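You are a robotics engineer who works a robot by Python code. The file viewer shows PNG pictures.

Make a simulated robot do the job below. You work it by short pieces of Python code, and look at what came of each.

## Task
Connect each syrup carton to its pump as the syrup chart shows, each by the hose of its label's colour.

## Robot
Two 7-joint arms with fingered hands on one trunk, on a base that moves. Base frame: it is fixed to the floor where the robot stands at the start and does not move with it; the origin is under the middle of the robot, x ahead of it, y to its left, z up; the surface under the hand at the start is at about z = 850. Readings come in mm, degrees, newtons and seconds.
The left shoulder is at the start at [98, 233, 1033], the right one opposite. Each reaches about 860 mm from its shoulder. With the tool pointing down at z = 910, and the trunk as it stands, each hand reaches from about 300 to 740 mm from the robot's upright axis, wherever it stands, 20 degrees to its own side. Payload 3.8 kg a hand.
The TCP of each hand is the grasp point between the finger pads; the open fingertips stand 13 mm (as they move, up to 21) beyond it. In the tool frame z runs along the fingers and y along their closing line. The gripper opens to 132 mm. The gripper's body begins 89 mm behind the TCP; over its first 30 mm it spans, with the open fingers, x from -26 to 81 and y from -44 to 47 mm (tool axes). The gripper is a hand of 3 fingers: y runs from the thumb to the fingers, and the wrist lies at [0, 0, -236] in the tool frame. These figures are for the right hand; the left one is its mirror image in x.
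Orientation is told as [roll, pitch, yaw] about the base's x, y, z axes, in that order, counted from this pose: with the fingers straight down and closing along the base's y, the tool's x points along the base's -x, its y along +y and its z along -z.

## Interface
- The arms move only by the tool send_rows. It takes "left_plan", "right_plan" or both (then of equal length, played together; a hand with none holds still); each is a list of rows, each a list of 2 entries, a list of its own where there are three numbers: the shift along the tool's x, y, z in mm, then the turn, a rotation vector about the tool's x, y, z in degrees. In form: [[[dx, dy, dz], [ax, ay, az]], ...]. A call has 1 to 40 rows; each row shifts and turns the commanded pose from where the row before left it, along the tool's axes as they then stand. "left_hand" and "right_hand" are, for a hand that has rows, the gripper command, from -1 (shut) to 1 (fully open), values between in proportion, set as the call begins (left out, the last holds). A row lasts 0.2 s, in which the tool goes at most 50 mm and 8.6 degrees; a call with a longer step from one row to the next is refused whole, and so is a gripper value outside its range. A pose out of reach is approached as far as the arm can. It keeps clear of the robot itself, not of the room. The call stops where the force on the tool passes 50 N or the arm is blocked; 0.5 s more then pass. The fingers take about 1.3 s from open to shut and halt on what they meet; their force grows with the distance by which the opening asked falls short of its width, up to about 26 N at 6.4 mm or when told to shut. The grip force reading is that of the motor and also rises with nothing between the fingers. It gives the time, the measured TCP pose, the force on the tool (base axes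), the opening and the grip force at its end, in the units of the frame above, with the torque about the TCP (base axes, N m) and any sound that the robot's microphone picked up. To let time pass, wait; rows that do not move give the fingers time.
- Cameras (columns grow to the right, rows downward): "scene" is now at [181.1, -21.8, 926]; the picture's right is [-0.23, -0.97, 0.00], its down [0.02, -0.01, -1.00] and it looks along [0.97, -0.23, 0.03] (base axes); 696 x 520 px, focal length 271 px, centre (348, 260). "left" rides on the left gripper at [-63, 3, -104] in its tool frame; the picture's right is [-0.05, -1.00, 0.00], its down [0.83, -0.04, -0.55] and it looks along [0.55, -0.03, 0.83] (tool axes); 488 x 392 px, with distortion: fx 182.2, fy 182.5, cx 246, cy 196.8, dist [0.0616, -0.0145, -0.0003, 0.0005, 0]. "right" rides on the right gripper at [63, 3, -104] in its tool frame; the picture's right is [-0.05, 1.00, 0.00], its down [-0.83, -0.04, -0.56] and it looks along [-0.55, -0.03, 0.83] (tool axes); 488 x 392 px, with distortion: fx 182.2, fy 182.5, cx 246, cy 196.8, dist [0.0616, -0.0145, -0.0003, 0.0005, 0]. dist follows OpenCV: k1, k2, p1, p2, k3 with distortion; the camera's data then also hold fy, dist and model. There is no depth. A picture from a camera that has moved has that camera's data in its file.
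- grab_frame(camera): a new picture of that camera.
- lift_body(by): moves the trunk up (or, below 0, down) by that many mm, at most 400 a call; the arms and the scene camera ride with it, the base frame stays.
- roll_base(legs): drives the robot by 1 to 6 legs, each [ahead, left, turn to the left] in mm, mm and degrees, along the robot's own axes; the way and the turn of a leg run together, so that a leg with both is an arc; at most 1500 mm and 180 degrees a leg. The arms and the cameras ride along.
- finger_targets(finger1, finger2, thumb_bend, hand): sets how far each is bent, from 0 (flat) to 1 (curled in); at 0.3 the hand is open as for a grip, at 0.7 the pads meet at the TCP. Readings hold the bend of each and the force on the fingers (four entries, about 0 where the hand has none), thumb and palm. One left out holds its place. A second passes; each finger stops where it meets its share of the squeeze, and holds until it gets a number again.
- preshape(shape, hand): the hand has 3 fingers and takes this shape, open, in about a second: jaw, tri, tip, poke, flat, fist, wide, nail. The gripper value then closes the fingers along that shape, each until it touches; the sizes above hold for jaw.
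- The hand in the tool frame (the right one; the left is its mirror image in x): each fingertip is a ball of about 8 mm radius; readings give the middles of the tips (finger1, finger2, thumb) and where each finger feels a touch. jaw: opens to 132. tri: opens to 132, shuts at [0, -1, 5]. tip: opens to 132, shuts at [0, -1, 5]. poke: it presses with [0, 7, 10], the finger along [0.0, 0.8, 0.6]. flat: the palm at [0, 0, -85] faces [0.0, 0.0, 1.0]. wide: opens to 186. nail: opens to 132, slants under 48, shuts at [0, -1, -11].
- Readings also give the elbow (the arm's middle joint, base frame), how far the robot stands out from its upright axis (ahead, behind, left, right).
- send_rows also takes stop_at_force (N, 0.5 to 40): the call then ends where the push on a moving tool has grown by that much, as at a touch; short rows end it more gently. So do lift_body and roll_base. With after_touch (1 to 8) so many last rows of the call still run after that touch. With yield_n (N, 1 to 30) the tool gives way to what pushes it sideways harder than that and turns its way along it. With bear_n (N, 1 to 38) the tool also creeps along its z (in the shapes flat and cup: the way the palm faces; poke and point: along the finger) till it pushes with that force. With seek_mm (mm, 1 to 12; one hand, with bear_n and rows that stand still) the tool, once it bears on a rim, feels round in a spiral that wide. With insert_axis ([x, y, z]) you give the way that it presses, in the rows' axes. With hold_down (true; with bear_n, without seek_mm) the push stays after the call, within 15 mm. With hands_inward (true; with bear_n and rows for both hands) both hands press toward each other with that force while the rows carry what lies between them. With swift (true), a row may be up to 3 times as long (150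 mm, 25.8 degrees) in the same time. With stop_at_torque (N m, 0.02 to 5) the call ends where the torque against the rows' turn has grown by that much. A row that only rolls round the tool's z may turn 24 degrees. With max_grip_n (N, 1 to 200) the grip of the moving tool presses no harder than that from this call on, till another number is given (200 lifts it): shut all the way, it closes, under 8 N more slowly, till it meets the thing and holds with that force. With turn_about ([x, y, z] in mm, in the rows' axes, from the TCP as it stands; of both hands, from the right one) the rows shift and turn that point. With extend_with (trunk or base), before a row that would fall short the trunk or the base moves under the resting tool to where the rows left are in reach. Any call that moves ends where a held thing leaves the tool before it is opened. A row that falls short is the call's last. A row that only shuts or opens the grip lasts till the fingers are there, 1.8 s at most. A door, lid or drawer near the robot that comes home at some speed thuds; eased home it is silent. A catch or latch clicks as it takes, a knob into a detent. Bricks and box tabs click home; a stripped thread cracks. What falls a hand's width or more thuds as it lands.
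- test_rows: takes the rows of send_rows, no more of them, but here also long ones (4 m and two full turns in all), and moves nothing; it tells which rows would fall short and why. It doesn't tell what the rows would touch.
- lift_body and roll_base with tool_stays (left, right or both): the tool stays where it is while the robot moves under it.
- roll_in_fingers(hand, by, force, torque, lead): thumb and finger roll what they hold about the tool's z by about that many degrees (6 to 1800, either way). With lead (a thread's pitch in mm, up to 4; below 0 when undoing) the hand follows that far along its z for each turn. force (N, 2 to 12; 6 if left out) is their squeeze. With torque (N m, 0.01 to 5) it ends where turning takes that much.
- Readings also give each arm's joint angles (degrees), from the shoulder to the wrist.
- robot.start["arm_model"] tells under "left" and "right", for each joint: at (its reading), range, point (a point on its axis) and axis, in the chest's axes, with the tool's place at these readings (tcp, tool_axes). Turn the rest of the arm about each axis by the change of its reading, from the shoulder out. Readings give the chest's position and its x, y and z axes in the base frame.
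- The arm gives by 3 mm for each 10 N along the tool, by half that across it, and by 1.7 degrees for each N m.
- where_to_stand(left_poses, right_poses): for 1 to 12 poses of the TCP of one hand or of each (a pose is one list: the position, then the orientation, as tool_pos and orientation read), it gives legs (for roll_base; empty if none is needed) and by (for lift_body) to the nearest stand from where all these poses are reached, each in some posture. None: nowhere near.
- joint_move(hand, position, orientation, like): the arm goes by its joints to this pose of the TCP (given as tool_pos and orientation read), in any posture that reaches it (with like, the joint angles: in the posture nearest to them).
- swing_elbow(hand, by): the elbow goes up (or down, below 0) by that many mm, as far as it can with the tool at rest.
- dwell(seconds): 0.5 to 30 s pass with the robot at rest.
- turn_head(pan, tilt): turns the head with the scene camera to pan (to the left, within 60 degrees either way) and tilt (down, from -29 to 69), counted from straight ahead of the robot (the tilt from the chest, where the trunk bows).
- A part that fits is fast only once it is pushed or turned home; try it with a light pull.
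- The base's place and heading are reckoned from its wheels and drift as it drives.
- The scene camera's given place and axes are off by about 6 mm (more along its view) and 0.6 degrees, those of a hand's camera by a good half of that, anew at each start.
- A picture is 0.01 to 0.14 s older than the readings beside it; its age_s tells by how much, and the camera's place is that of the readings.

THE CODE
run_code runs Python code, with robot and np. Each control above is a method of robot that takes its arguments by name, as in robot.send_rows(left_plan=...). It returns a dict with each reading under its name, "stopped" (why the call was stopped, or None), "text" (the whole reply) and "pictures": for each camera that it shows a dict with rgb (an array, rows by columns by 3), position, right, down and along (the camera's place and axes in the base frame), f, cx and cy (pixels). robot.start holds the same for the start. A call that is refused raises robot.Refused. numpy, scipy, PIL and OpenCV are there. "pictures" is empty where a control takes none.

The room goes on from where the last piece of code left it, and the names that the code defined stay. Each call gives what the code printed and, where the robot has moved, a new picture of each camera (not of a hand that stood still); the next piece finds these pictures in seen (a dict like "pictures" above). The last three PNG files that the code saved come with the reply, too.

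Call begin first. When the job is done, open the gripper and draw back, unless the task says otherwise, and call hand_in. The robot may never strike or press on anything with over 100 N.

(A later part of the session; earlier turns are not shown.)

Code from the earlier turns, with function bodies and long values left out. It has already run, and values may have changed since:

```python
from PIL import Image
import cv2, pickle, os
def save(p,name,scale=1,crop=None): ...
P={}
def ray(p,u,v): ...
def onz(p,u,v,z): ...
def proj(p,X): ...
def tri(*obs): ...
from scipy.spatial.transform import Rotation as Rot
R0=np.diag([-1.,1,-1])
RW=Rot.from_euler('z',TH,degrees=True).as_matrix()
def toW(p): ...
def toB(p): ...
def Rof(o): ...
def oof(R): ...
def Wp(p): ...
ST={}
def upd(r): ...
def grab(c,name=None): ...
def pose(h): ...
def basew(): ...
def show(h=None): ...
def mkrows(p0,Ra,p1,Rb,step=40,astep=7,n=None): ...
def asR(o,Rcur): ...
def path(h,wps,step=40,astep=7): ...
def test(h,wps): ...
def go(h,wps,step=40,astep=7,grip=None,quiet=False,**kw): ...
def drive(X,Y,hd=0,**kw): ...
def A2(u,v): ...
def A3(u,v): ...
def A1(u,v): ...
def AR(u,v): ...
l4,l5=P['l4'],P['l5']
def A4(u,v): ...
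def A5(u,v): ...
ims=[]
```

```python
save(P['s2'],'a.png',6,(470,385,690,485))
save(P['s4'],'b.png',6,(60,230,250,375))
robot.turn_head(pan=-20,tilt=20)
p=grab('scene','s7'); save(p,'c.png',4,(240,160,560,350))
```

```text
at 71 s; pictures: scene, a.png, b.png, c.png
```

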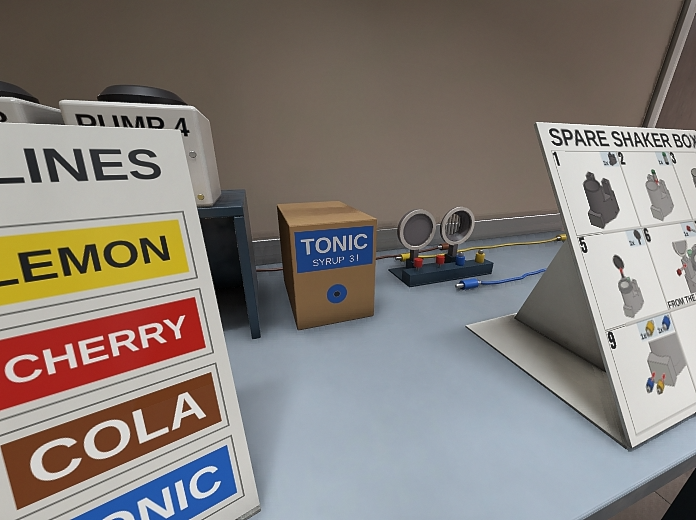

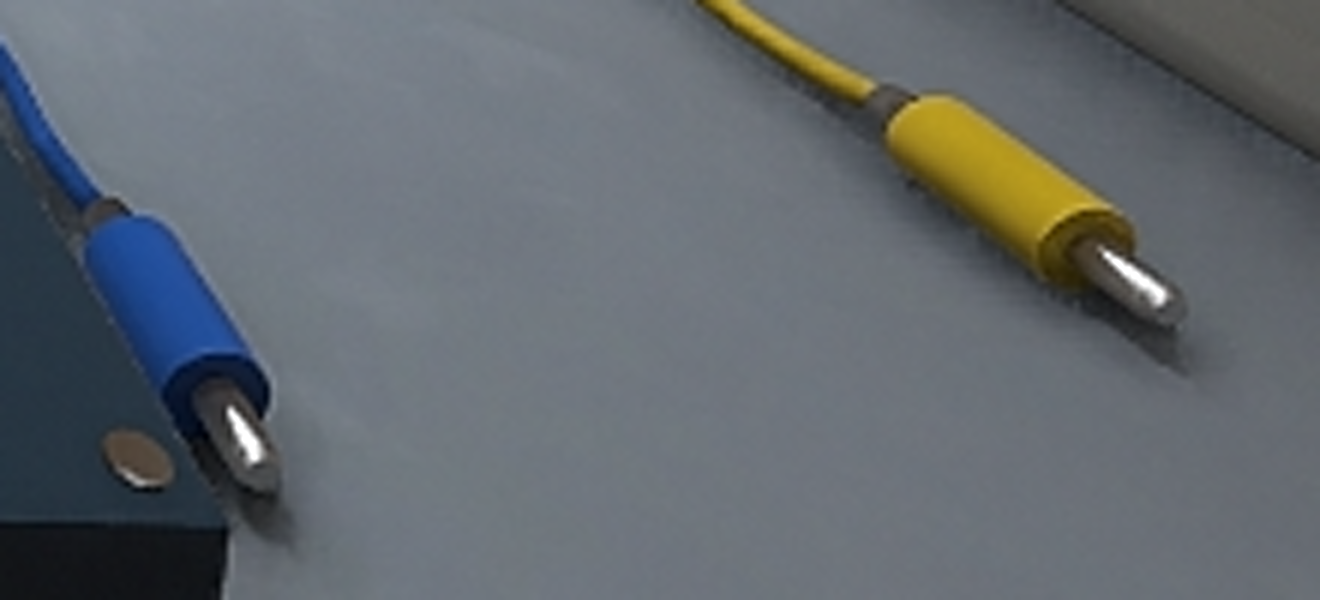

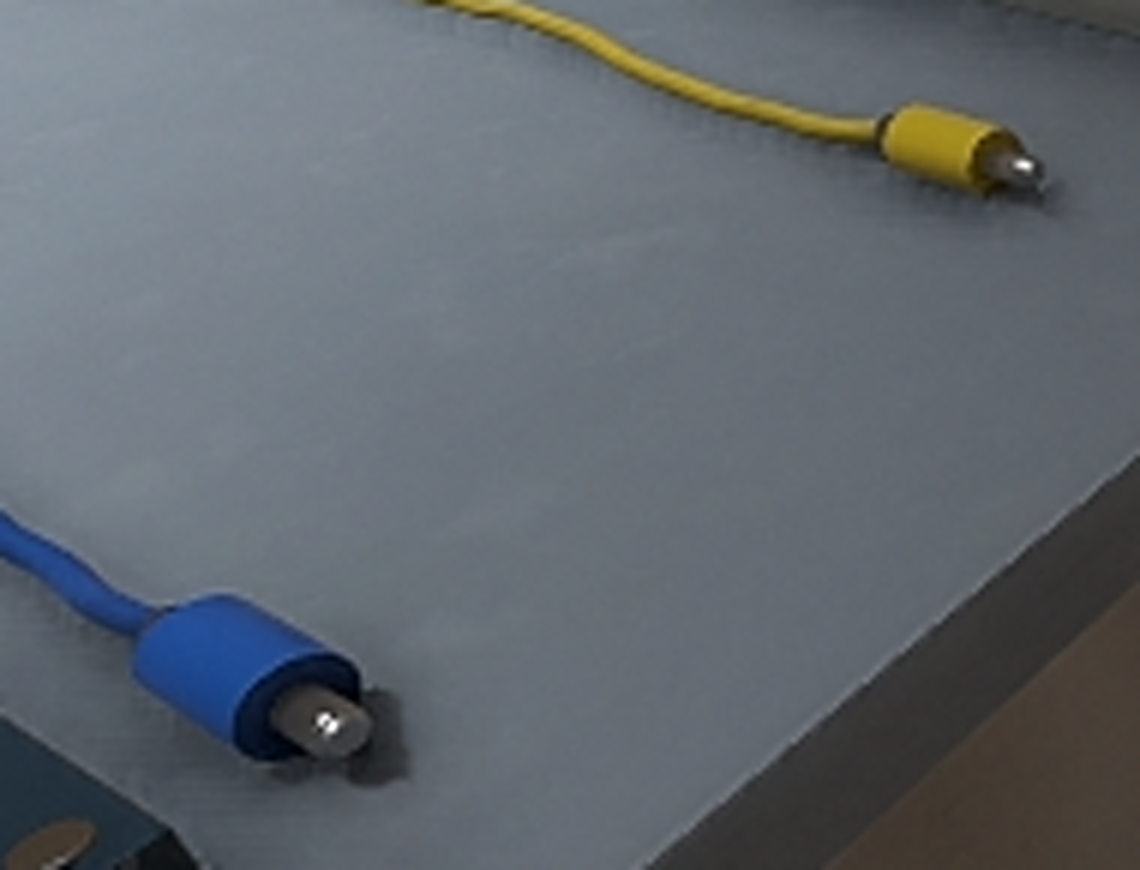

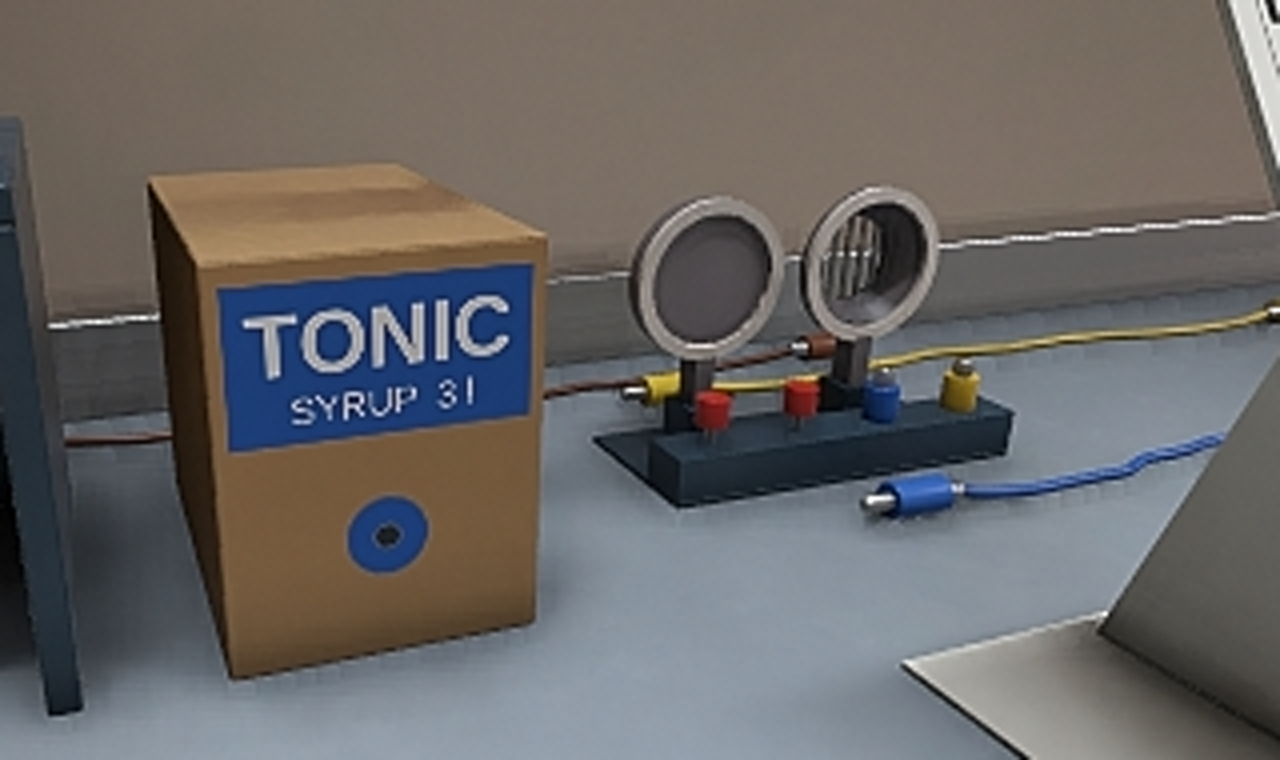

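```python
from scipy.spatial import cKDTree
def quad(a,b,c,d,s=6):
    a,b,c,d=[np.array(x,float) for x in(a,b,c,d)]
    n=max(2,int(max(np.linalg.norm(b-a),np.linalg.norm(c-d))/s)+1);m=max(2,int(max(np.linalg.norm(d-a),np.linalg.norm(c-b))/s)+1)
    u,v=np.meshgrid(np.linspace(0,1,n),np.linspace(0,1,m));u=u.reshape(-1,1);v=v.reshape(-1,1)
    return (1-v)*((1-u)*a+u*b)+v*((1-u)*d+u*c)
def prism(poly,z0,z1,s=6):
    pts=[quad(*[(x,y,z1) for x,y in poly],s=s)]
    for i in range(4):
        a,b=poly[i],poly[(i+1)%4]; pts.append(quad((*a,z0),(*b,z0),(*b,z1),(*a,z1),s))
    return np.vstack(pts)
def box(x0,x1,y0,y1,z0,z1,s=6): return prism([(x0,y0),(x1,y0),(x1,y1),(x0,y1)],z0,z1,s)
def cyl(x,y,r,z0,z1):
    pts=[(x+r*np.cos(a),y+r*np.sin(a),z) for a in np.arange(0,6.28,5/r) for z in np.linspace(z0,z1,int((z1-z0)/6)+2)]
    pts+=[(x+q*np.cos(a),y+q*np.sin(a),z1) for q in np.arange(3,r,6) for a in np.arange(0,6.28,6/q)]
    return np.array(pts)
ZT=854.
OB={}
OB['wall']=quad((566,-200,854),(566,2170,854),(566,2170,1600),(566,-200,1600),10)
OB['lip']=box(556,566,0,2170,854,905,8)
OB['shelf']=box(264,459,987,1562,854,1031)
PY=[1475,1340,1205.5,1071]
for i,y in enumerate(PY):
    OB['pump%d'%(i+1)]=np.vstack([box(265,363,y-54,y+54,1031,1131),cyl(314,y,42,1131,1150)])
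    OB['pipe%d'%(i+1)]=box(363,566,y-4,y+4,1100,1108,4)
OB['tonic']=box(264,443,816,935,854,1005)
OB['lemon']=box(295,475,1592,1711,854,1005)
OB['cola']=box(242,420,1148,1267,854,1005)
OB['cherry']=prism([(259.5,1422),(242,1305),(67,1331),(84,1448)],854,1005)
OB['chart']=np.vstack([quad((20,1190,854),(62,990,854),(149,1012,1098),(106,1211,1098)),prism([(20,1190),(62,990),(195,1020),(153,1220)],854,860),
   quad((150,1178,858),(180,1050,858),(122,1035,1030),(92,1165,1030))])
OB['spare']=np.vstack([quad((10,697,854),(10,280,854),(152,280,1120),(152,697,1120)),box(10,196,280,697,854,860),quad((180,630,858),(180,340,858),(120,340,1050),(120,630,1050))])
OB['stand']=box(10,262,25,260,854,895,8)
OB['rack']=np.vstack([box(332,423,503,713,854,880),box(335,365,510,690,880,900),box(380,410,620,697,880,992),box(380,410,520,597,880,992)])
OB['cast']=np.vstack([box(120,242,1585,1643,854,940),box(205,242,1605,1643,940,990),box(120,155,1605,1643,940,990),cyl(176,1549,48,854,997),box(150,205,1465,1510,854,895)])
OB['ring']=cyl(165,1722,53,854,874)
OB['glass']=cyl(455,1796,38,854,982)
TR={}
def rebuild():
    TR.clear(); TR.update({k:cKDTree(v) for k,v in OB.items()})
rebuild()
def seg(a,b,r0,r1=None,s=8):
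    a=np.array(a,float);b=np.array(b,float);n=max(2,int(np.linalg.norm(b-a)/s)+1);t=np.linspace(0,1,n)[:,None]
    return np.hstack([a+(b-a)*t,r0+((r0 if r1 is None else r1)-r0)*t])
def handsph(h,w):
    y=w/2+8; S={}
    f=[]
    for x in(-12,12):
        f+=[seg((x,y,5),(x,y*.7+26,-28),8,11,5),seg((x,y*.7+26,-28),(x,30,-85),12,15)]
    f+=[seg((0,-y,4),(0,-(y*.7+30),-42),8,12,5),seg((0,-(y*.7+30),-42),(0,-28,-88),13,15)]
    S['fing']=np.vstack(f)
    S['body']=np.vstack([seg((0,yy,-112),(0,yy,-160),27) for yy in(-19,0,20)]+[seg((0,0,-160),(0,0,-236),33,42)])
    sx=1 if h=='right' else -1
    S['cam']=np.vstack([seg((sx*63,-8,-108),(sx*63,14,-108),19),seg((sx*25,3,-130),(sx*63,3,-112),14)])
    return S
def shoulder(h):
    A=np.array(ST['chest axes']); return toW(np.array(ST['chest position'])+np.array([30,233 if h=='left' else -233,30])@A)
def clear(h,p=None,R=None,w=None,elb='meas',skip=(),n=4):
    if p is None: p,R=pose(h)
    p=np.array(p,float);R=asR(R,None)
    if w is None: w=ST[h+'_grip_width']
    S={k:np.hstack([v[:,:3]@R.T+p,v[:,3:]]) for k,v in handsph(h,w).items()}
    if isinstance(elb,str): elb=toW(ST[h+'_elbow'])
    if elb is not None:
        S['fore']=seg(p-236*R[:,2],elb,42,52); S['upper']=seg(elb,shoulder(h),55,60)
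    out=[]
    for k,s in S.items():
        for o,t in TR.items():
            if o in skip: continue
            out.append((round(float((t.query(s[:,:3])[0]-s[:,3]).min())),k,o))
        m=s[:,0]>-12-s[:,3]
        if m.any() and k!='fing': out.append((round(float((s[m,2]-s[m,3]).min()-ZT)),k,'table'))
    return sorted(out)[:n]
def overlay(p,name,scale=2,keys=None):
    im=cv2.resize(p['rgb'],None,fx=scale,fy=scale,interpolation=cv2.INTER_CUBIC)
    for k,v in OB.items():
        if k in('wall',) or (keys and k not in keys): continue
        c=(v-p['position']);z=c@p['along'];m=z>0.45*np.linalg.norm(c,axis=1)
        if not m.any(): continue
        for u,vv in proj(p,v[m][::3]): cv2.circle(im,(int((u+.5)*scale),int((vv+.5)*scale)),0,(255,0,255),-1)
    Image.fromarray(im).save(name)
overlay(P['s5'],'a.png',2); overlay(P['r1'],'b.png',3)
print(clear('left'),clear('right'),shoulder('left'))
```

```text
[(111, 'fing', 'pump3'), (135, 'fing', 'pump4'), (153, 'fing', 'pump2'), (189, 'fing', 'pipe3')] [(205, 'fing', 'pump4'), (226, 'fing', 'spare'), (255, 'fing', 'chart'), (273, 'fing', 'pipe4')] [-253.8 1232.9 1209.2]
at 71 s; pictures: a.png, b.png
```

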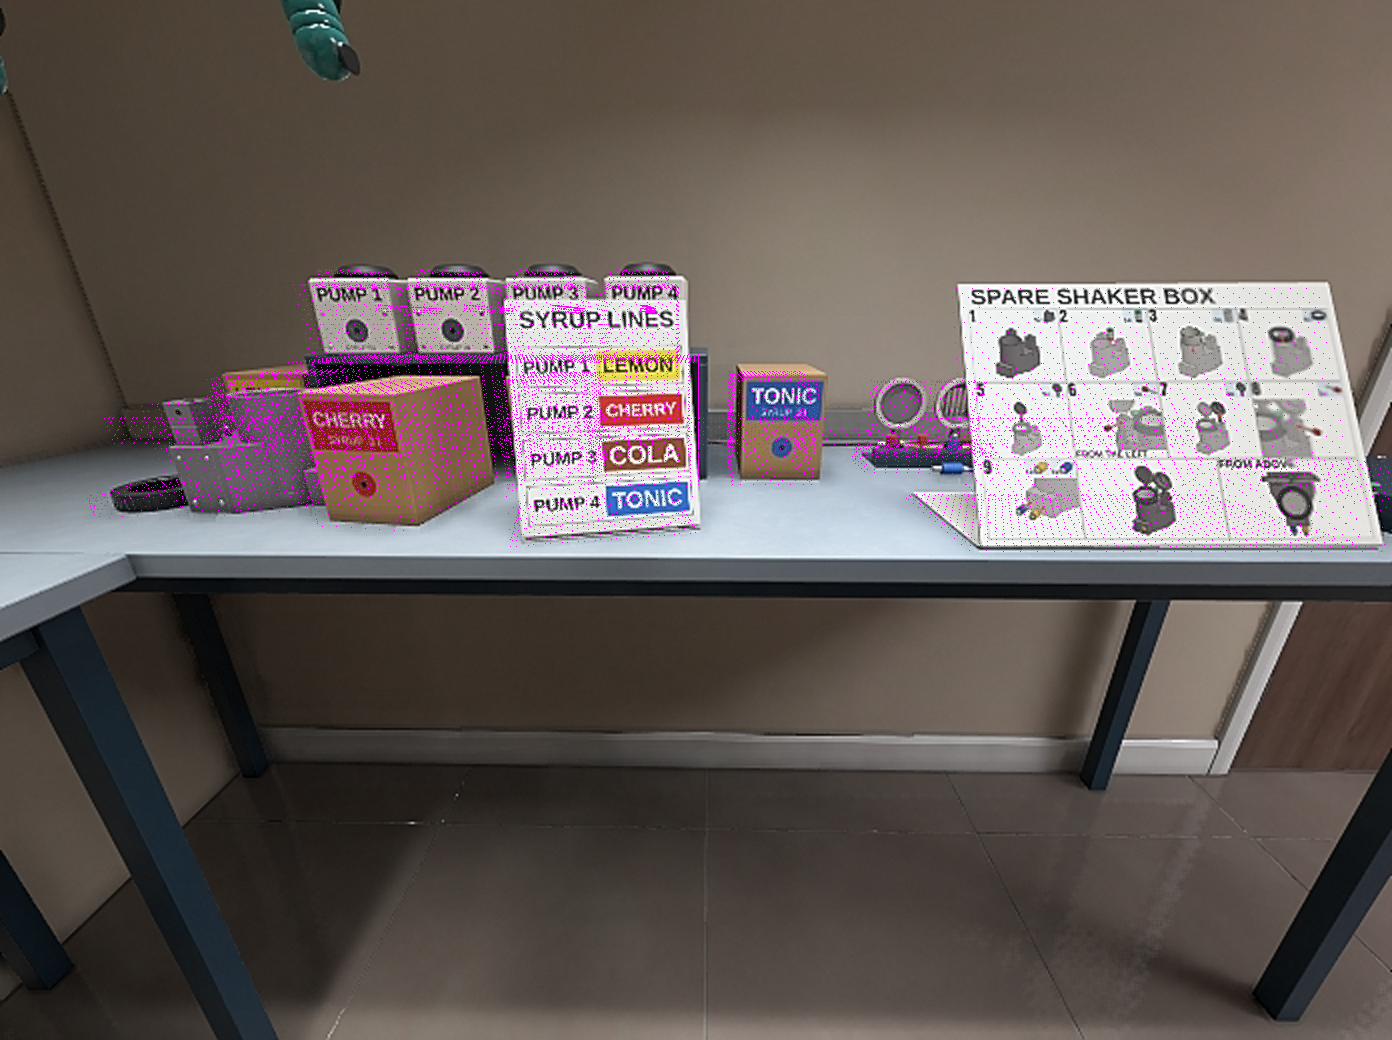

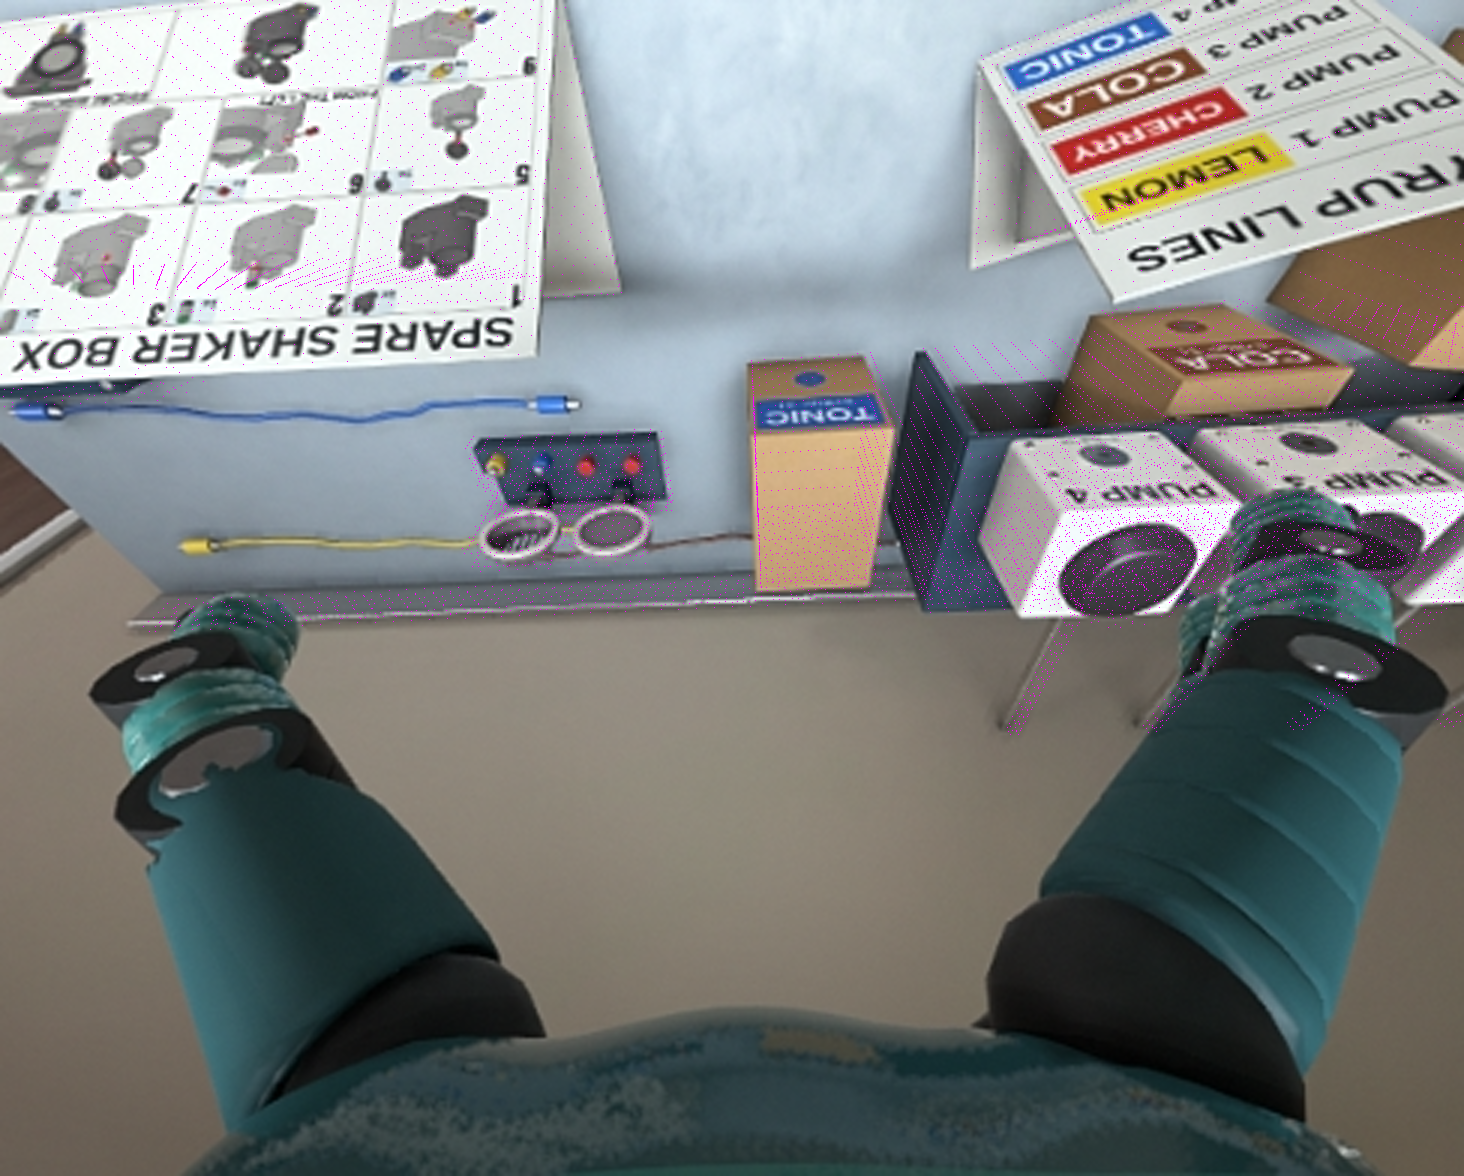

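```python
OB['spare']=np.vstack([quad((10,700,854),(10,230,854),(152,230,1120),(152,700,1120)),box(10,196,230,700,854,860),quad((180,630,858),(180,300,858),(120,300,1050),(120,630,1050))])
rebuild()
AM=robot.start['arm_model']
def fk(h,q):
    m=AM[h];R=np.eye(3);t=np.zeros(3);pts=[];axs=[]
    for i in range(7):
        a=np.array(m['axis'][i]);a=a/np.linalg.norm(a);c=np.array(m['point'][i])
        pts.append(R@c+t);axs.append(R@a)
        Ri=Rot.from_rotvec(a*np.radians(q[i]-m['at'][i])).as_matrix()
        t=t+R@(c-Ri@c);R=R@Ri
    return R@np.array(m['tcp'])+t,R@np.array(m['tool_axes']).T,np.array(pts),np.array(axs)
def chestW(base=None,low=False):
    if base is None:
        return toW(ST['chest position']),RW.T@np.array(ST['chest axes']).T
    Rz=Rot.from_euler('z',base[2],degrees=True).as_matrix()
    c,t=(np.array([-17,0,1182.]),7.2) if low is False else low
    return np.array([base[0],base[1],0])+Rz@np.array(c,float),Rz@Rot.from_euler('y',t,degrees=True).as_matrix()
def ik(h,p,R,q0,ch,it=60):
    c,A=ch;pc=A.T@(np.array(p,float)-c);Rc=A.T@R;q=np.array(q0,float);lo,hi=np.array(AM[h]['range']).T
    for _ in range(it):
        x,Rx,pts,ax=fk(h,q);e=np.r_[pc-x,200*Rot.from_matrix(Rc@Rx.T).as_rotvec()]
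        if np.linalg.norm(e)<0.5: return q,A@pts[3]+c,True
        J=np.vstack([np.cross(ax,x-pts).T,200*ax.T])
        dq=J.T@np.linalg.solve(J@J.T+100*np.eye(6),e)
        act=((q<=lo+1.01)&(dq<0))|((q>=hi-1.01)&(dq>0))
        if act.any():
            J[:,act]=0;dq=J.T@np.linalg.solve(J@J.T+100*np.eye(6),e)
        dq=np.degrees(dq);dq*=min(1,25/max(1e-9,np.abs(dq).max()));q=np.clip(q+dq,lo+1,hi-1)
    return q,A@pts[3]+c,False
def clear2(h,p,R,w,elb,ch,skip=(),n=3,parts=None):
    sh=ch[0]+ch[1]@np.array([36,233 if h=='left' else -233,31])
    S={k:np.hstack([v[:,:3]@R.T+p,v[:,3:]]) for k,v in handsph(h,w).items()}
    S['fore']=seg(p-236*R[:,2],elb,42,52); S['upper']=seg(elb,sh,55,60)
    out=[]
    for k,s in S.items():
        if parts and k not in parts: continue
        for o,t in TR.items():
            if o not in skip: out.append((round(float((t.query(s[:,:3])[0]-s[:,3]).min())),k,o))
    return sorted(out)[:n]
rng=np.random.default_rng(0)
def postures(h,p,o,base=None,low=False,w=30,N=25,top=4):
    R=asR(o,None);p=np.array(p,float);ch=chestW(base,low);sols=[]
    for i in range(N):
        q0=[rng.uniform(40,160),rng.uniform(-10,110),rng.uniform(-120,120),rng.uniform(30,110),rng.uniform(-140,140),rng.uniform(30,100),rng.uniform(-150,150)]
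        q,e,ok=ik(h,p,R,q0,ch)
        if ok and q[5]>0 and all(np.linalg.norm(e-s[2])>25 or abs(q-s[1]).max()>90 for s in sols): sols.append((clear2(h,p,R,w,e,ch,parts=('fore','upper'),n=1)[0],q,e))
    sols.sort(key=lambda s:-s[2][2])
    for s in sols[:top]: print('   ',s[0],s[1].round(),s[2].round())
    if not sols: print('    none')
    return sols
for h in('left','right'):
    x,Rx,pts,_=fk(h,ST[h+'_joint angles']);c,A=chestW();print(A@x+c,pose(h)[0],A@pts[3]+c,toW(ST[h+'_elbow']))
print('R cam rear');postures('right',[295,600,868],[0,-20,90],(-250,800,0))
print('R cam front');postures('right',[295,600,868],[0,20,-90],(-250,800,0))
print('L cam front');postures('left',[295,600,868],[0,-20,90],(-250,450,0))
print('L ins');postures('left',[240,876,905],[0,-20,0],(-270,650,0))
print('R ins front');postures('right',[240,876,905],[0,20,180],(-270,1000,0))
print('R ins rear');postures('right',[240,876,905],[0,-20,0],(-270,1000,0));
```

```text
[ 252.5 1181.6 1279.1] [ 252.4 1182.8 1278. ] [ -19.6 1425.5 1336.3] [ -19.4 1428.7 1336.7]
[ 258.3  815.8 1332. ] [ 257.5  817.  1331.3] [ -26.4  895.8 1410.8] [ -25.8  897.2 1408.5]
R cam rear
    (25, 'fore', 'spare') [ 111.   44. -142.   73.  -10.   42.   -3.] [  73.  466. 1283.]
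    (15, 'fore', 'spare') [ 105.   50. -128.   73.  -29.   45.    9.] [  65.  434. 1262.]
    (6, 'fore', 'spare') [  99.   53. -117.   73.  -41.   49.   15.] [  60.  416. 1243.]
    (6, 'fore', 'spare') [112.  -0. 146.  73.  85.  74. -48.] [  80.  671. 1232.]
R cam front
    (6, 'fore', 'spare') [112.  -0. 146.  73.  85.  74. 133.] [  80.  671. 1231.]
    (-9, 'fore', 'spare') [  91.   55. -101.   74.  -55.   55. -158.] [  52.  395. 1213.]
    (-23, 'fore', 'spare') [104.  -9. 126.  73. 101.  87. 133.] [  71.  696. 1179.]
    (-33, 'fore', 'spare') [  80.   55.  -81.   74.  -70.   64. -152.] [  42.  381. 1169.]
L cam front
    (18, 'fore', 'spare') [ 108.   25. -123.   64.  -67.   70.   51.] [  96.  679. 1247.]
    (4, 'fore', 'spare') [ 100.   29. -107.   64.  -81.   79.   54.] [  98.  706. 1216.]
    (-17, 'fore', 'spare') [116. -21. 145.  64.  50.  61.  -5.] [  24.  477. 1209.]
    (-47, 'fore', 'spare') [  76.   25.  -59.   64. -124.  106.   48.] [  81.  728. 1096.]
L ins
    (91, 'fore', 'chart') [ 126.   50. -144.  108.  -94.   26.  -12.] [  16.  995. 1361.]
    (77, 'fore', 'spare') [ 125.  -22.  144.  108.  108.   56. -157.] [ -13.  663. 1248.]
    (58, 'fore', 'chart') [  95.   66.  -99.  109. -107.   57.  -20.] [  -3. 1096. 1248.]
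    (51, 'fore', 'chart') [  87.   67.  -89.  109. -109.   62.  -22.] [  -7. 1105. 1223.]
R ins front
    (82, 'fore', 'spare') [ 114.   46. -119.  105.  -99.   46.   -4.] [  45.  668. 1310.]
    (31, 'fore', 'spare') [  87.   51.  -83.  105. -112.   71.  -13.] [  41.  610. 1196.]
    (10, 'fore', 'spare') [  59.   38.  -44.  104. -133.   99.  -30.] [  12.  629. 1046.]
    (13, 'fore', 'spare') [  51.   27.  -31.  104. -145.  108.  -40.] [ -6. 665. 994.]
R ins rear
    (50, 'fore', 'spare') [  98.   51.  -98.  105. -107.   62.  171.] [  45.  625. 1244.]
    (25, 'fore', 'spare') [  82.   51.  -77.  105. -115.   76.  165.] [  38.  606. 1173.]
    (16, 'fore', 'spare') [  70.   46.  -60.  105. -122.   87.  159.] [  28.  608. 1111.]
    (10, 'fore', 'spare') [  54.   32.  -36.  104. -139.  104.  145.] [   2.  647. 1016.]
at 71 s; pictures: none, as the robot has not moved
```

```python
robot.turn_head(pan=0,tilt=20)
drive(-680,800,0)
def jm(h,p,o,like=None):
    R=asR(o,None)
    kw=dict(hand=h,position=toB(p).tolist(),orientation=oof(RW@R).tolist())
    if like is not None: kw['like']=[float(x) for x in like]
    r=upd(robot.joint_move(**kw)); show(h); return r
s=postures('right',[-220,560,1250],[0,30,180],top=8)
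jm('right',[-220,560,1250],[0,30,180],like=[100,60,-60,90,-95,95,-20])
```

```text
base [-679.5  801.8    0. ] None
    (551, 'fore', 'spare') [ 158.   79. -123.  110.  -69.   71.  -39.] [-555.  355. 1432.]
    (551, 'fore', 'spare') [ 164.  -12.  130.  110.   72.   74. -145.] [-536.  782. 1423.]
    (551, 'fore', 'spare') [ 146.   82. -107.  111.  -73.   77.  -36.] [-535.  341. 1406.]
    (551, 'fore', 'spare') [122.  82. -75. 111. -80.  90. -33.] [-498.  327. 1358.]
    (551, 'fore', 'spare') [ 139.  -22.   98.  111.   87.   99. -150.] [-463.  800. 1327.]
    (551, 'fore', 'spare') [108.  79. -56. 110. -84.  98. -32.] [-474.  326. 1326.]
    (543, 'upper', 'spare') [ 95.  71. -36. 110. -91. 109. -32.] [-439.  336. 1283.]
    (526, 'upper', 'spare') [ 123.  -21.   76.  111.   95.  114. -150.] [-420.  781. 1270.]
Traceback (most recent call last):
  File "code20", line 10, in <module>
    jm('right',[-220,560,1250],[0,30,180],like=[100,60,-60,90,-95,95,-20])
    ~~^^^^^^^^^^^^^^^^^^^^^^^^^^^^^^^^^^^^^^^^^^^^^^^^^^^^^^^^^^^^^^^^^^^^
  File "code20", line 8, in jm
    r=upd(robot.joint_move(**kw)); show(h); return r
          ~~~~~~~~~~~~~~~~^^^^^^
Refused: it found no way there; nothing moved
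at 75 s; pictures: scene, right, left
```

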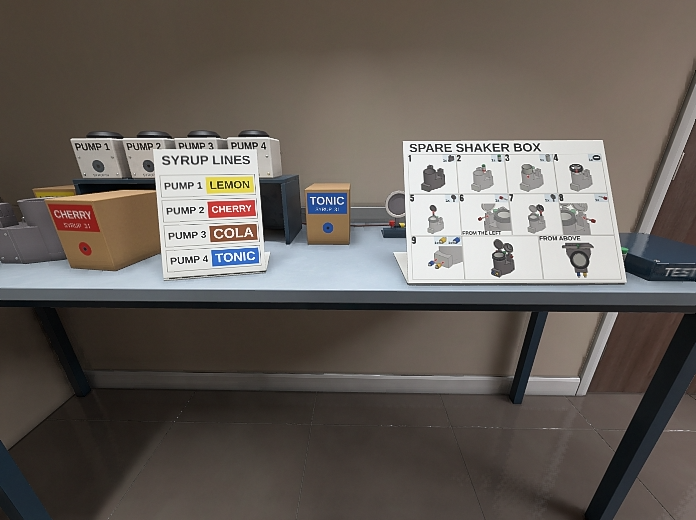

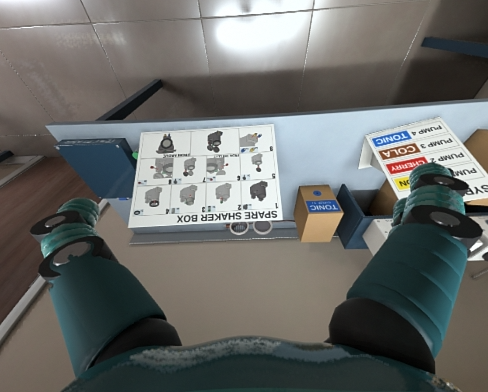

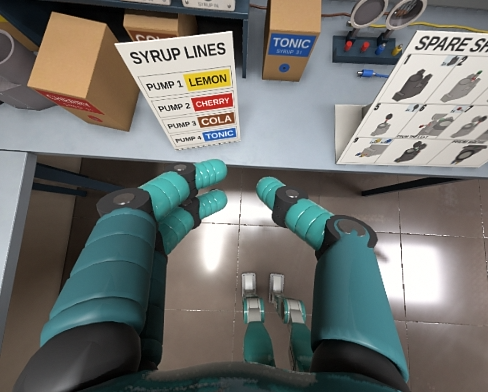

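```python
def fkW(h,q):
    x,Rx,pts,_=fk(h,q);c,A=chestW();return A@x+c,A@Rx,A@pts[3]+c
q0=np.array(ST['right_joint angles'])
way=[q0,[110,40,90,35,50,50,50],[100,55,0,20,0,25,20],[105,60,-70,40,-70,50,-10],[108,79,-56,110,-84,98,-32]]
for a,b in zip(way[:-1],way[1:]):
    for t in(.33,.66,1):
        q=np.array(a)*(1-t)+np.array(b)*t;p,R,e=fkW('right',q);print(q.round(),p.round(),e.round(),clear('right',p,R,130,e,n=1))
```

```text
[133.  15. 107.  45.  62.  90.  62.] [ -88.  408. 1311.] [-389.  616. 1385.] [(265, 'fing', 'spare')]
[122.  27.  99.  40.  56.  70.  56.] [ -99.  197. 1308.] [-365.  533. 1348.] [(252, 'fing', 'spare')]
[110.  40.  90.  35.  50.  50.  50.] [-159.   20. 1335.] [-369.  449. 1305.] [(351, 'fing', 'spare')]
[107.  45.  60.  30.  34.  42.  40.] [-212.   31. 1546.] [-379.  428. 1307.] [(441, 'body', 'spare')]
[103.  50.  31.  25.  17.  34.  30.] [-157.  139. 1661.] [-387.  412. 1304.] [(436, 'body', 'spare')]
[100  55   0  20   0  25  20] [ -34.  219. 1622.] [-392.  398. 1295.] [(396, 'body', 'spare')]
[102.  57. -23.  27. -23.  33.  10.] [   6.  378. 1611.] [-392.  401. 1300.] [(394, 'cam', 'spare')]
[103.  58. -46.  33. -46.  42.   0.] [  62.  479. 1482.] [-392.  401. 1301.] [(310, 'cam', 'spare')]
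[105  60 -70  40 -70  50 -10] [  85.  457. 1297.] [-393.  398. 1299.] [(137, 'fing', 'spare')]
[106.  66. -65.  63. -75.  66. -17.] [  -7.  546. 1288.] [-417.  372. 1311.] [(205, 'fing', 'spare')]
[107.  73. -61.  86. -79.  82. -25.] [-116.  579. 1271.] [-444.  348. 1320.] [(289, 'fing', 'spare')]
[108  79 -56 110 -84  98 -32] [-221.  559. 1252.] [-475.  326. 1327.] [(373, 'fing', 'spare')]
at 75 s; pictures: none, as the robot has not moved
```

```python
def jpath(h,way,k=3):
    for a,b in zip(way[:-1],way[1:]):
        for t in np.arange(1,k+1)/k:
            q=np.array(a)*(1-t)+np.array(b)*t;p,R,e=fkW(h,q)
            try:
                r=upd(robot.joint_move(hand=h,position=toB(p).tolist(),orientation=oof(RW@R).tolist(),like=q.tolist()))
                print(np.round(ST[h+'_joint angles']),r['stopped'])
                if r['stopped']: return
            except robot.Refused as ex:
                print('refused',q,ex); return
jpath('right',way)
show()
```

```text
[132.  15. 104.  46.  65.  90.  61.] None
[121.  28.  96.  40.  59.  71.  55.] None
[109.  40.  87.  35.  54.  51.  49.] None
[106.  45.  59.  30.  34.  41.  39.] None
[104.  50.  32.  24.  13.  34.  31.] None
[100.  54.   6.  21.  -8.  24.  23.] None
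[101.  56. -19.  26. -29.  34.  11.] None
[102.  58. -42.  33. -51.  43.   1.] None
[106.  60. -72.  41. -68.  49. -10.] None
[106.  66. -64.  64. -75.  66. -17.] None
[106.  72. -59.  86. -80.  83. -24.] None
[110.  80. -59. 110. -83.  96. -32.] None
left pos [-156.1  980.7 1277.6] ori [  0.  -40.1  -0. ] F [ 0.2  0.7 -0.2] w 20.6 gf 0.1 elb [-425.7 1225.5 1336.4] q [111.  67. -59. 103. -98.  94. -29.]
right pos [-220.8  560.  1255. ] ori [ -0.3  30.2 179.7] F [-0.6  0.1  0.6] w 185.9 gf 0.2 elb [-481.2  327.9 1333.8] q [110.  80. -59. 110. -83.  96. -32.]
base [-679.6  801.7    0. ] trunk [-480.0, 1.0] t 91.9 stopped None
at 92 s; pictures: scene, right
```

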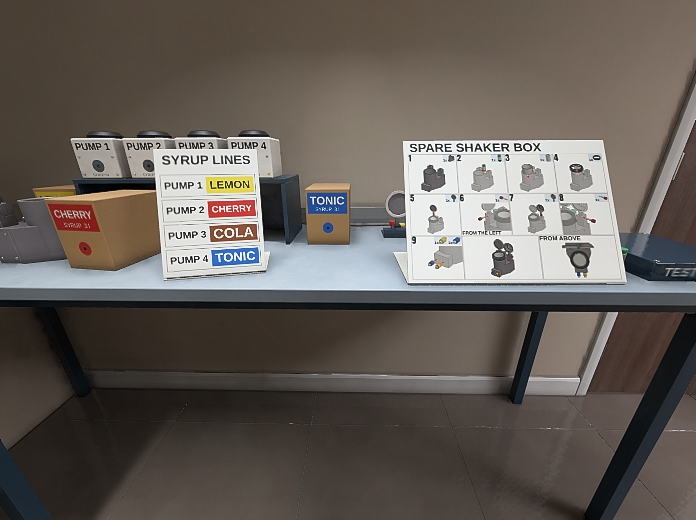

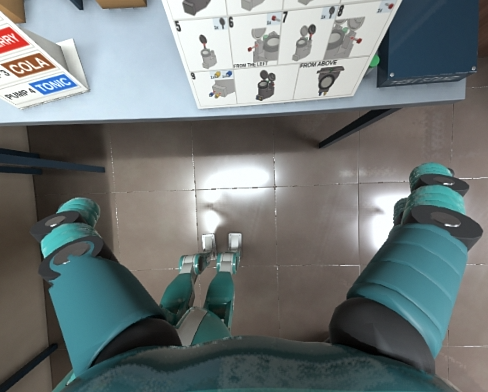

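```python
def ori(h,yaw=0,tilt=0,roll=0):
    R=Rot.from_euler('ZXY',[yaw,roll,-tilt],degrees=True).as_matrix()@R0
    return R if h=='left' else R@np.diag([-1.,-1,1])
def desc(h,R=None):
    if R is None: R=pose(h)[1]
    M=(R if h=='left' else R@np.diag([-1.,-1,1]))@R0
    e=Rot.from_matrix(M).as_euler('ZXY',degrees=True); return np.array([e[0],-e[2],e[1]])
def show(h=None):
    for a in ([h] if h else ['left','right']):
        p,R=pose(a)
        print(a,'pos',p,'yaw/tilt/roll',desc(a),'F',np.array(ST[a+'_wrist_force'])@RW,'w',ST[a+'_grip_width'],'gf',ST[a+'_finger_force'],'elb',toW(ST[a+'_elbow']).round(),'q',np.array(ST[a+'_joint angles']).round())
        print('    clear',clear(a,n=3))
    if ST.get('stopped'): print('STOPPED',ST['stopped'])
go('right',[([-480,330,1080],ori('right',-80,-5))])
p=grab('right','body'); 
im=cv2.resize(p['rgb'],None,fx=3,fy=3,interpolation=cv2.INTER_CUBIC)
b=basew()
for dx,col in[(0,(255,255,0)),(100,(255,0,255)),(150,(255,0,0)),(200,(0,0,255))]:
    for z in range(0,1200,50):
        u,v=proj(p,[b[0]+dx,b[1],z])[0]; cv2.circle(im,(int(u*3+1),int(v*3+1)),5 if z==850 else 2,col,-1)
Image.fromarray(im).save('a.png')
```

```text
right pos [-480.6  329.9 1080.2] yaw/tilt/roll [-80.3  -5.3  -0.1] F [-0.5 -0.5  0.6] w 185.9 gf 0.1 elb [-773.  285. 1304.] q [ 90. 137. -78. 127. -62.  89.   0.]
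    clear [(432, 'fing', 'stand'), (439, 'fing', 'spare'), (532, 'body', 'stand')]
at 95 s; pictures: scene, right, a.png
```

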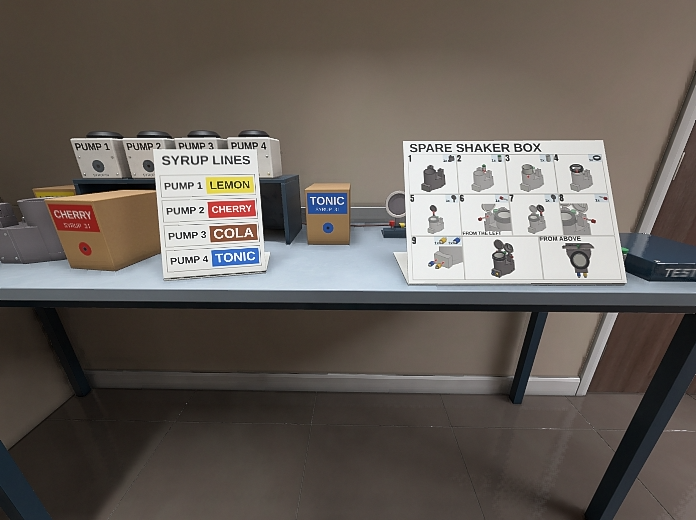

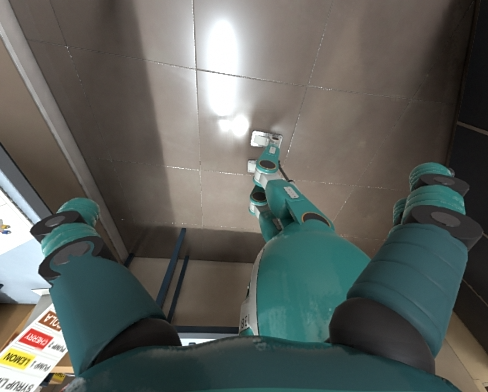

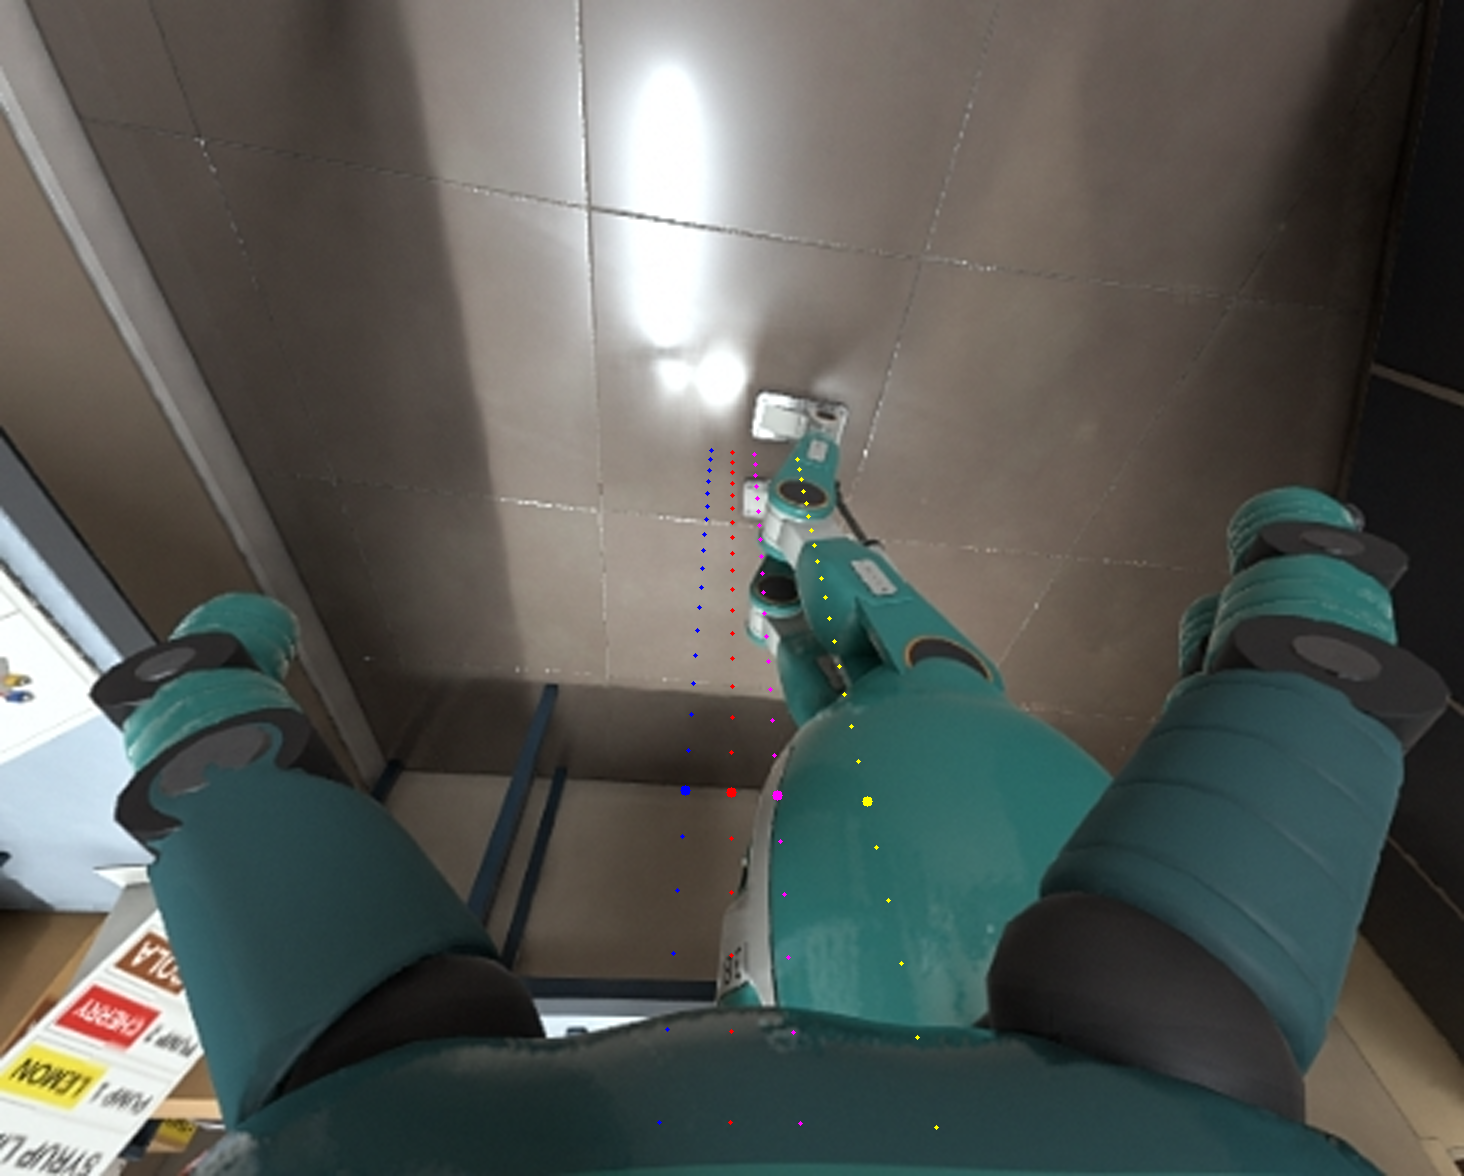

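```python
def ovhand(p,h,name,scale=2):
    im=cv2.resize(p['rgb'],None,fx=scale,fy=scale,interpolation=cv2.INTER_CUBIC)
    q,R=pose(h)
    S=[np.hstack([v[:,:3]@R.T+q,v[:,3:]]) for v in handsph(h,ST[h+'_grip_width']).values()]
    S+=[seg(q-236*R[:,2],toW(ST[h+'_elbow']),42,52)]
    mask=np.zeros(im.shape[:2],np.uint8)
    for s in np.vstack(S):
        d=s[:3]-p['position']
        if d@p['along']<0.3*np.linalg.norm(d): continue
        a=np.cross(d,[0.1,0.2,1]);a/=np.linalg.norm(a);b=np.cross(d,a);b/=np.linalg.norm(b)
        t=np.linspace(0,6.28,24)[:,None]
        cv2.fillPoly(mask,[((proj(p,s[:3]+s[3]*(a*np.cos(t)+b*np.sin(t)))+.5)*scale).astype(np.int32)],255)
    cs,_=cv2.findContours(mask,cv2.RETR_LIST,cv2.CHAIN_APPROX_NONE);cv2.drawContours(im,cs,-1,(255,0,255),1)
    Image.fromarray(im).save(name)
upd(robot.preshape(shape='jaw',hand='right'))
go('right',[([-250,560,1080],ori('right',0,10)),([-130,720,980],ori('right',0,0))],grip=-0.7)
robot.turn_head(pan=-10,tilt=-5)
ovhand(grab('scene'),'right','a.png')
go('right',[([-130,720,980],ori('right',90,0))])
ovhand(grab('scene'),'right','b.png')
```

```text
right pos [-132.2  720.5  979.6] yaw/tilt/roll [ 0.4 -0.2  0.1] F [-0.6  0.3  0.2] w 19.5 gf 0.1 elb [-335.  502. 1222.] q [ 97.  37. -77.  70. -84.  88. -37.]
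    clear [(160, 'cam', 'spare'), (164, 'fing', 'spare'), (210, 'body', 'spare')]
right pos [-129.1  722.2  979.2] yaw/tilt/roll [90.   0.1 -0.1] F [0.8 1.2 0.6] w 19.5 gf 0.0 elb [-334.  503. 1214.] q [  96.   36.  -75.   69.  -86.   90. -127.]
    clear [(149, 'fing', 'spare'), (191, 'body', 'spare'), (217, 'cam', 'spare')]
at 104 s; pictures: scene, right, a.png, b.png
```

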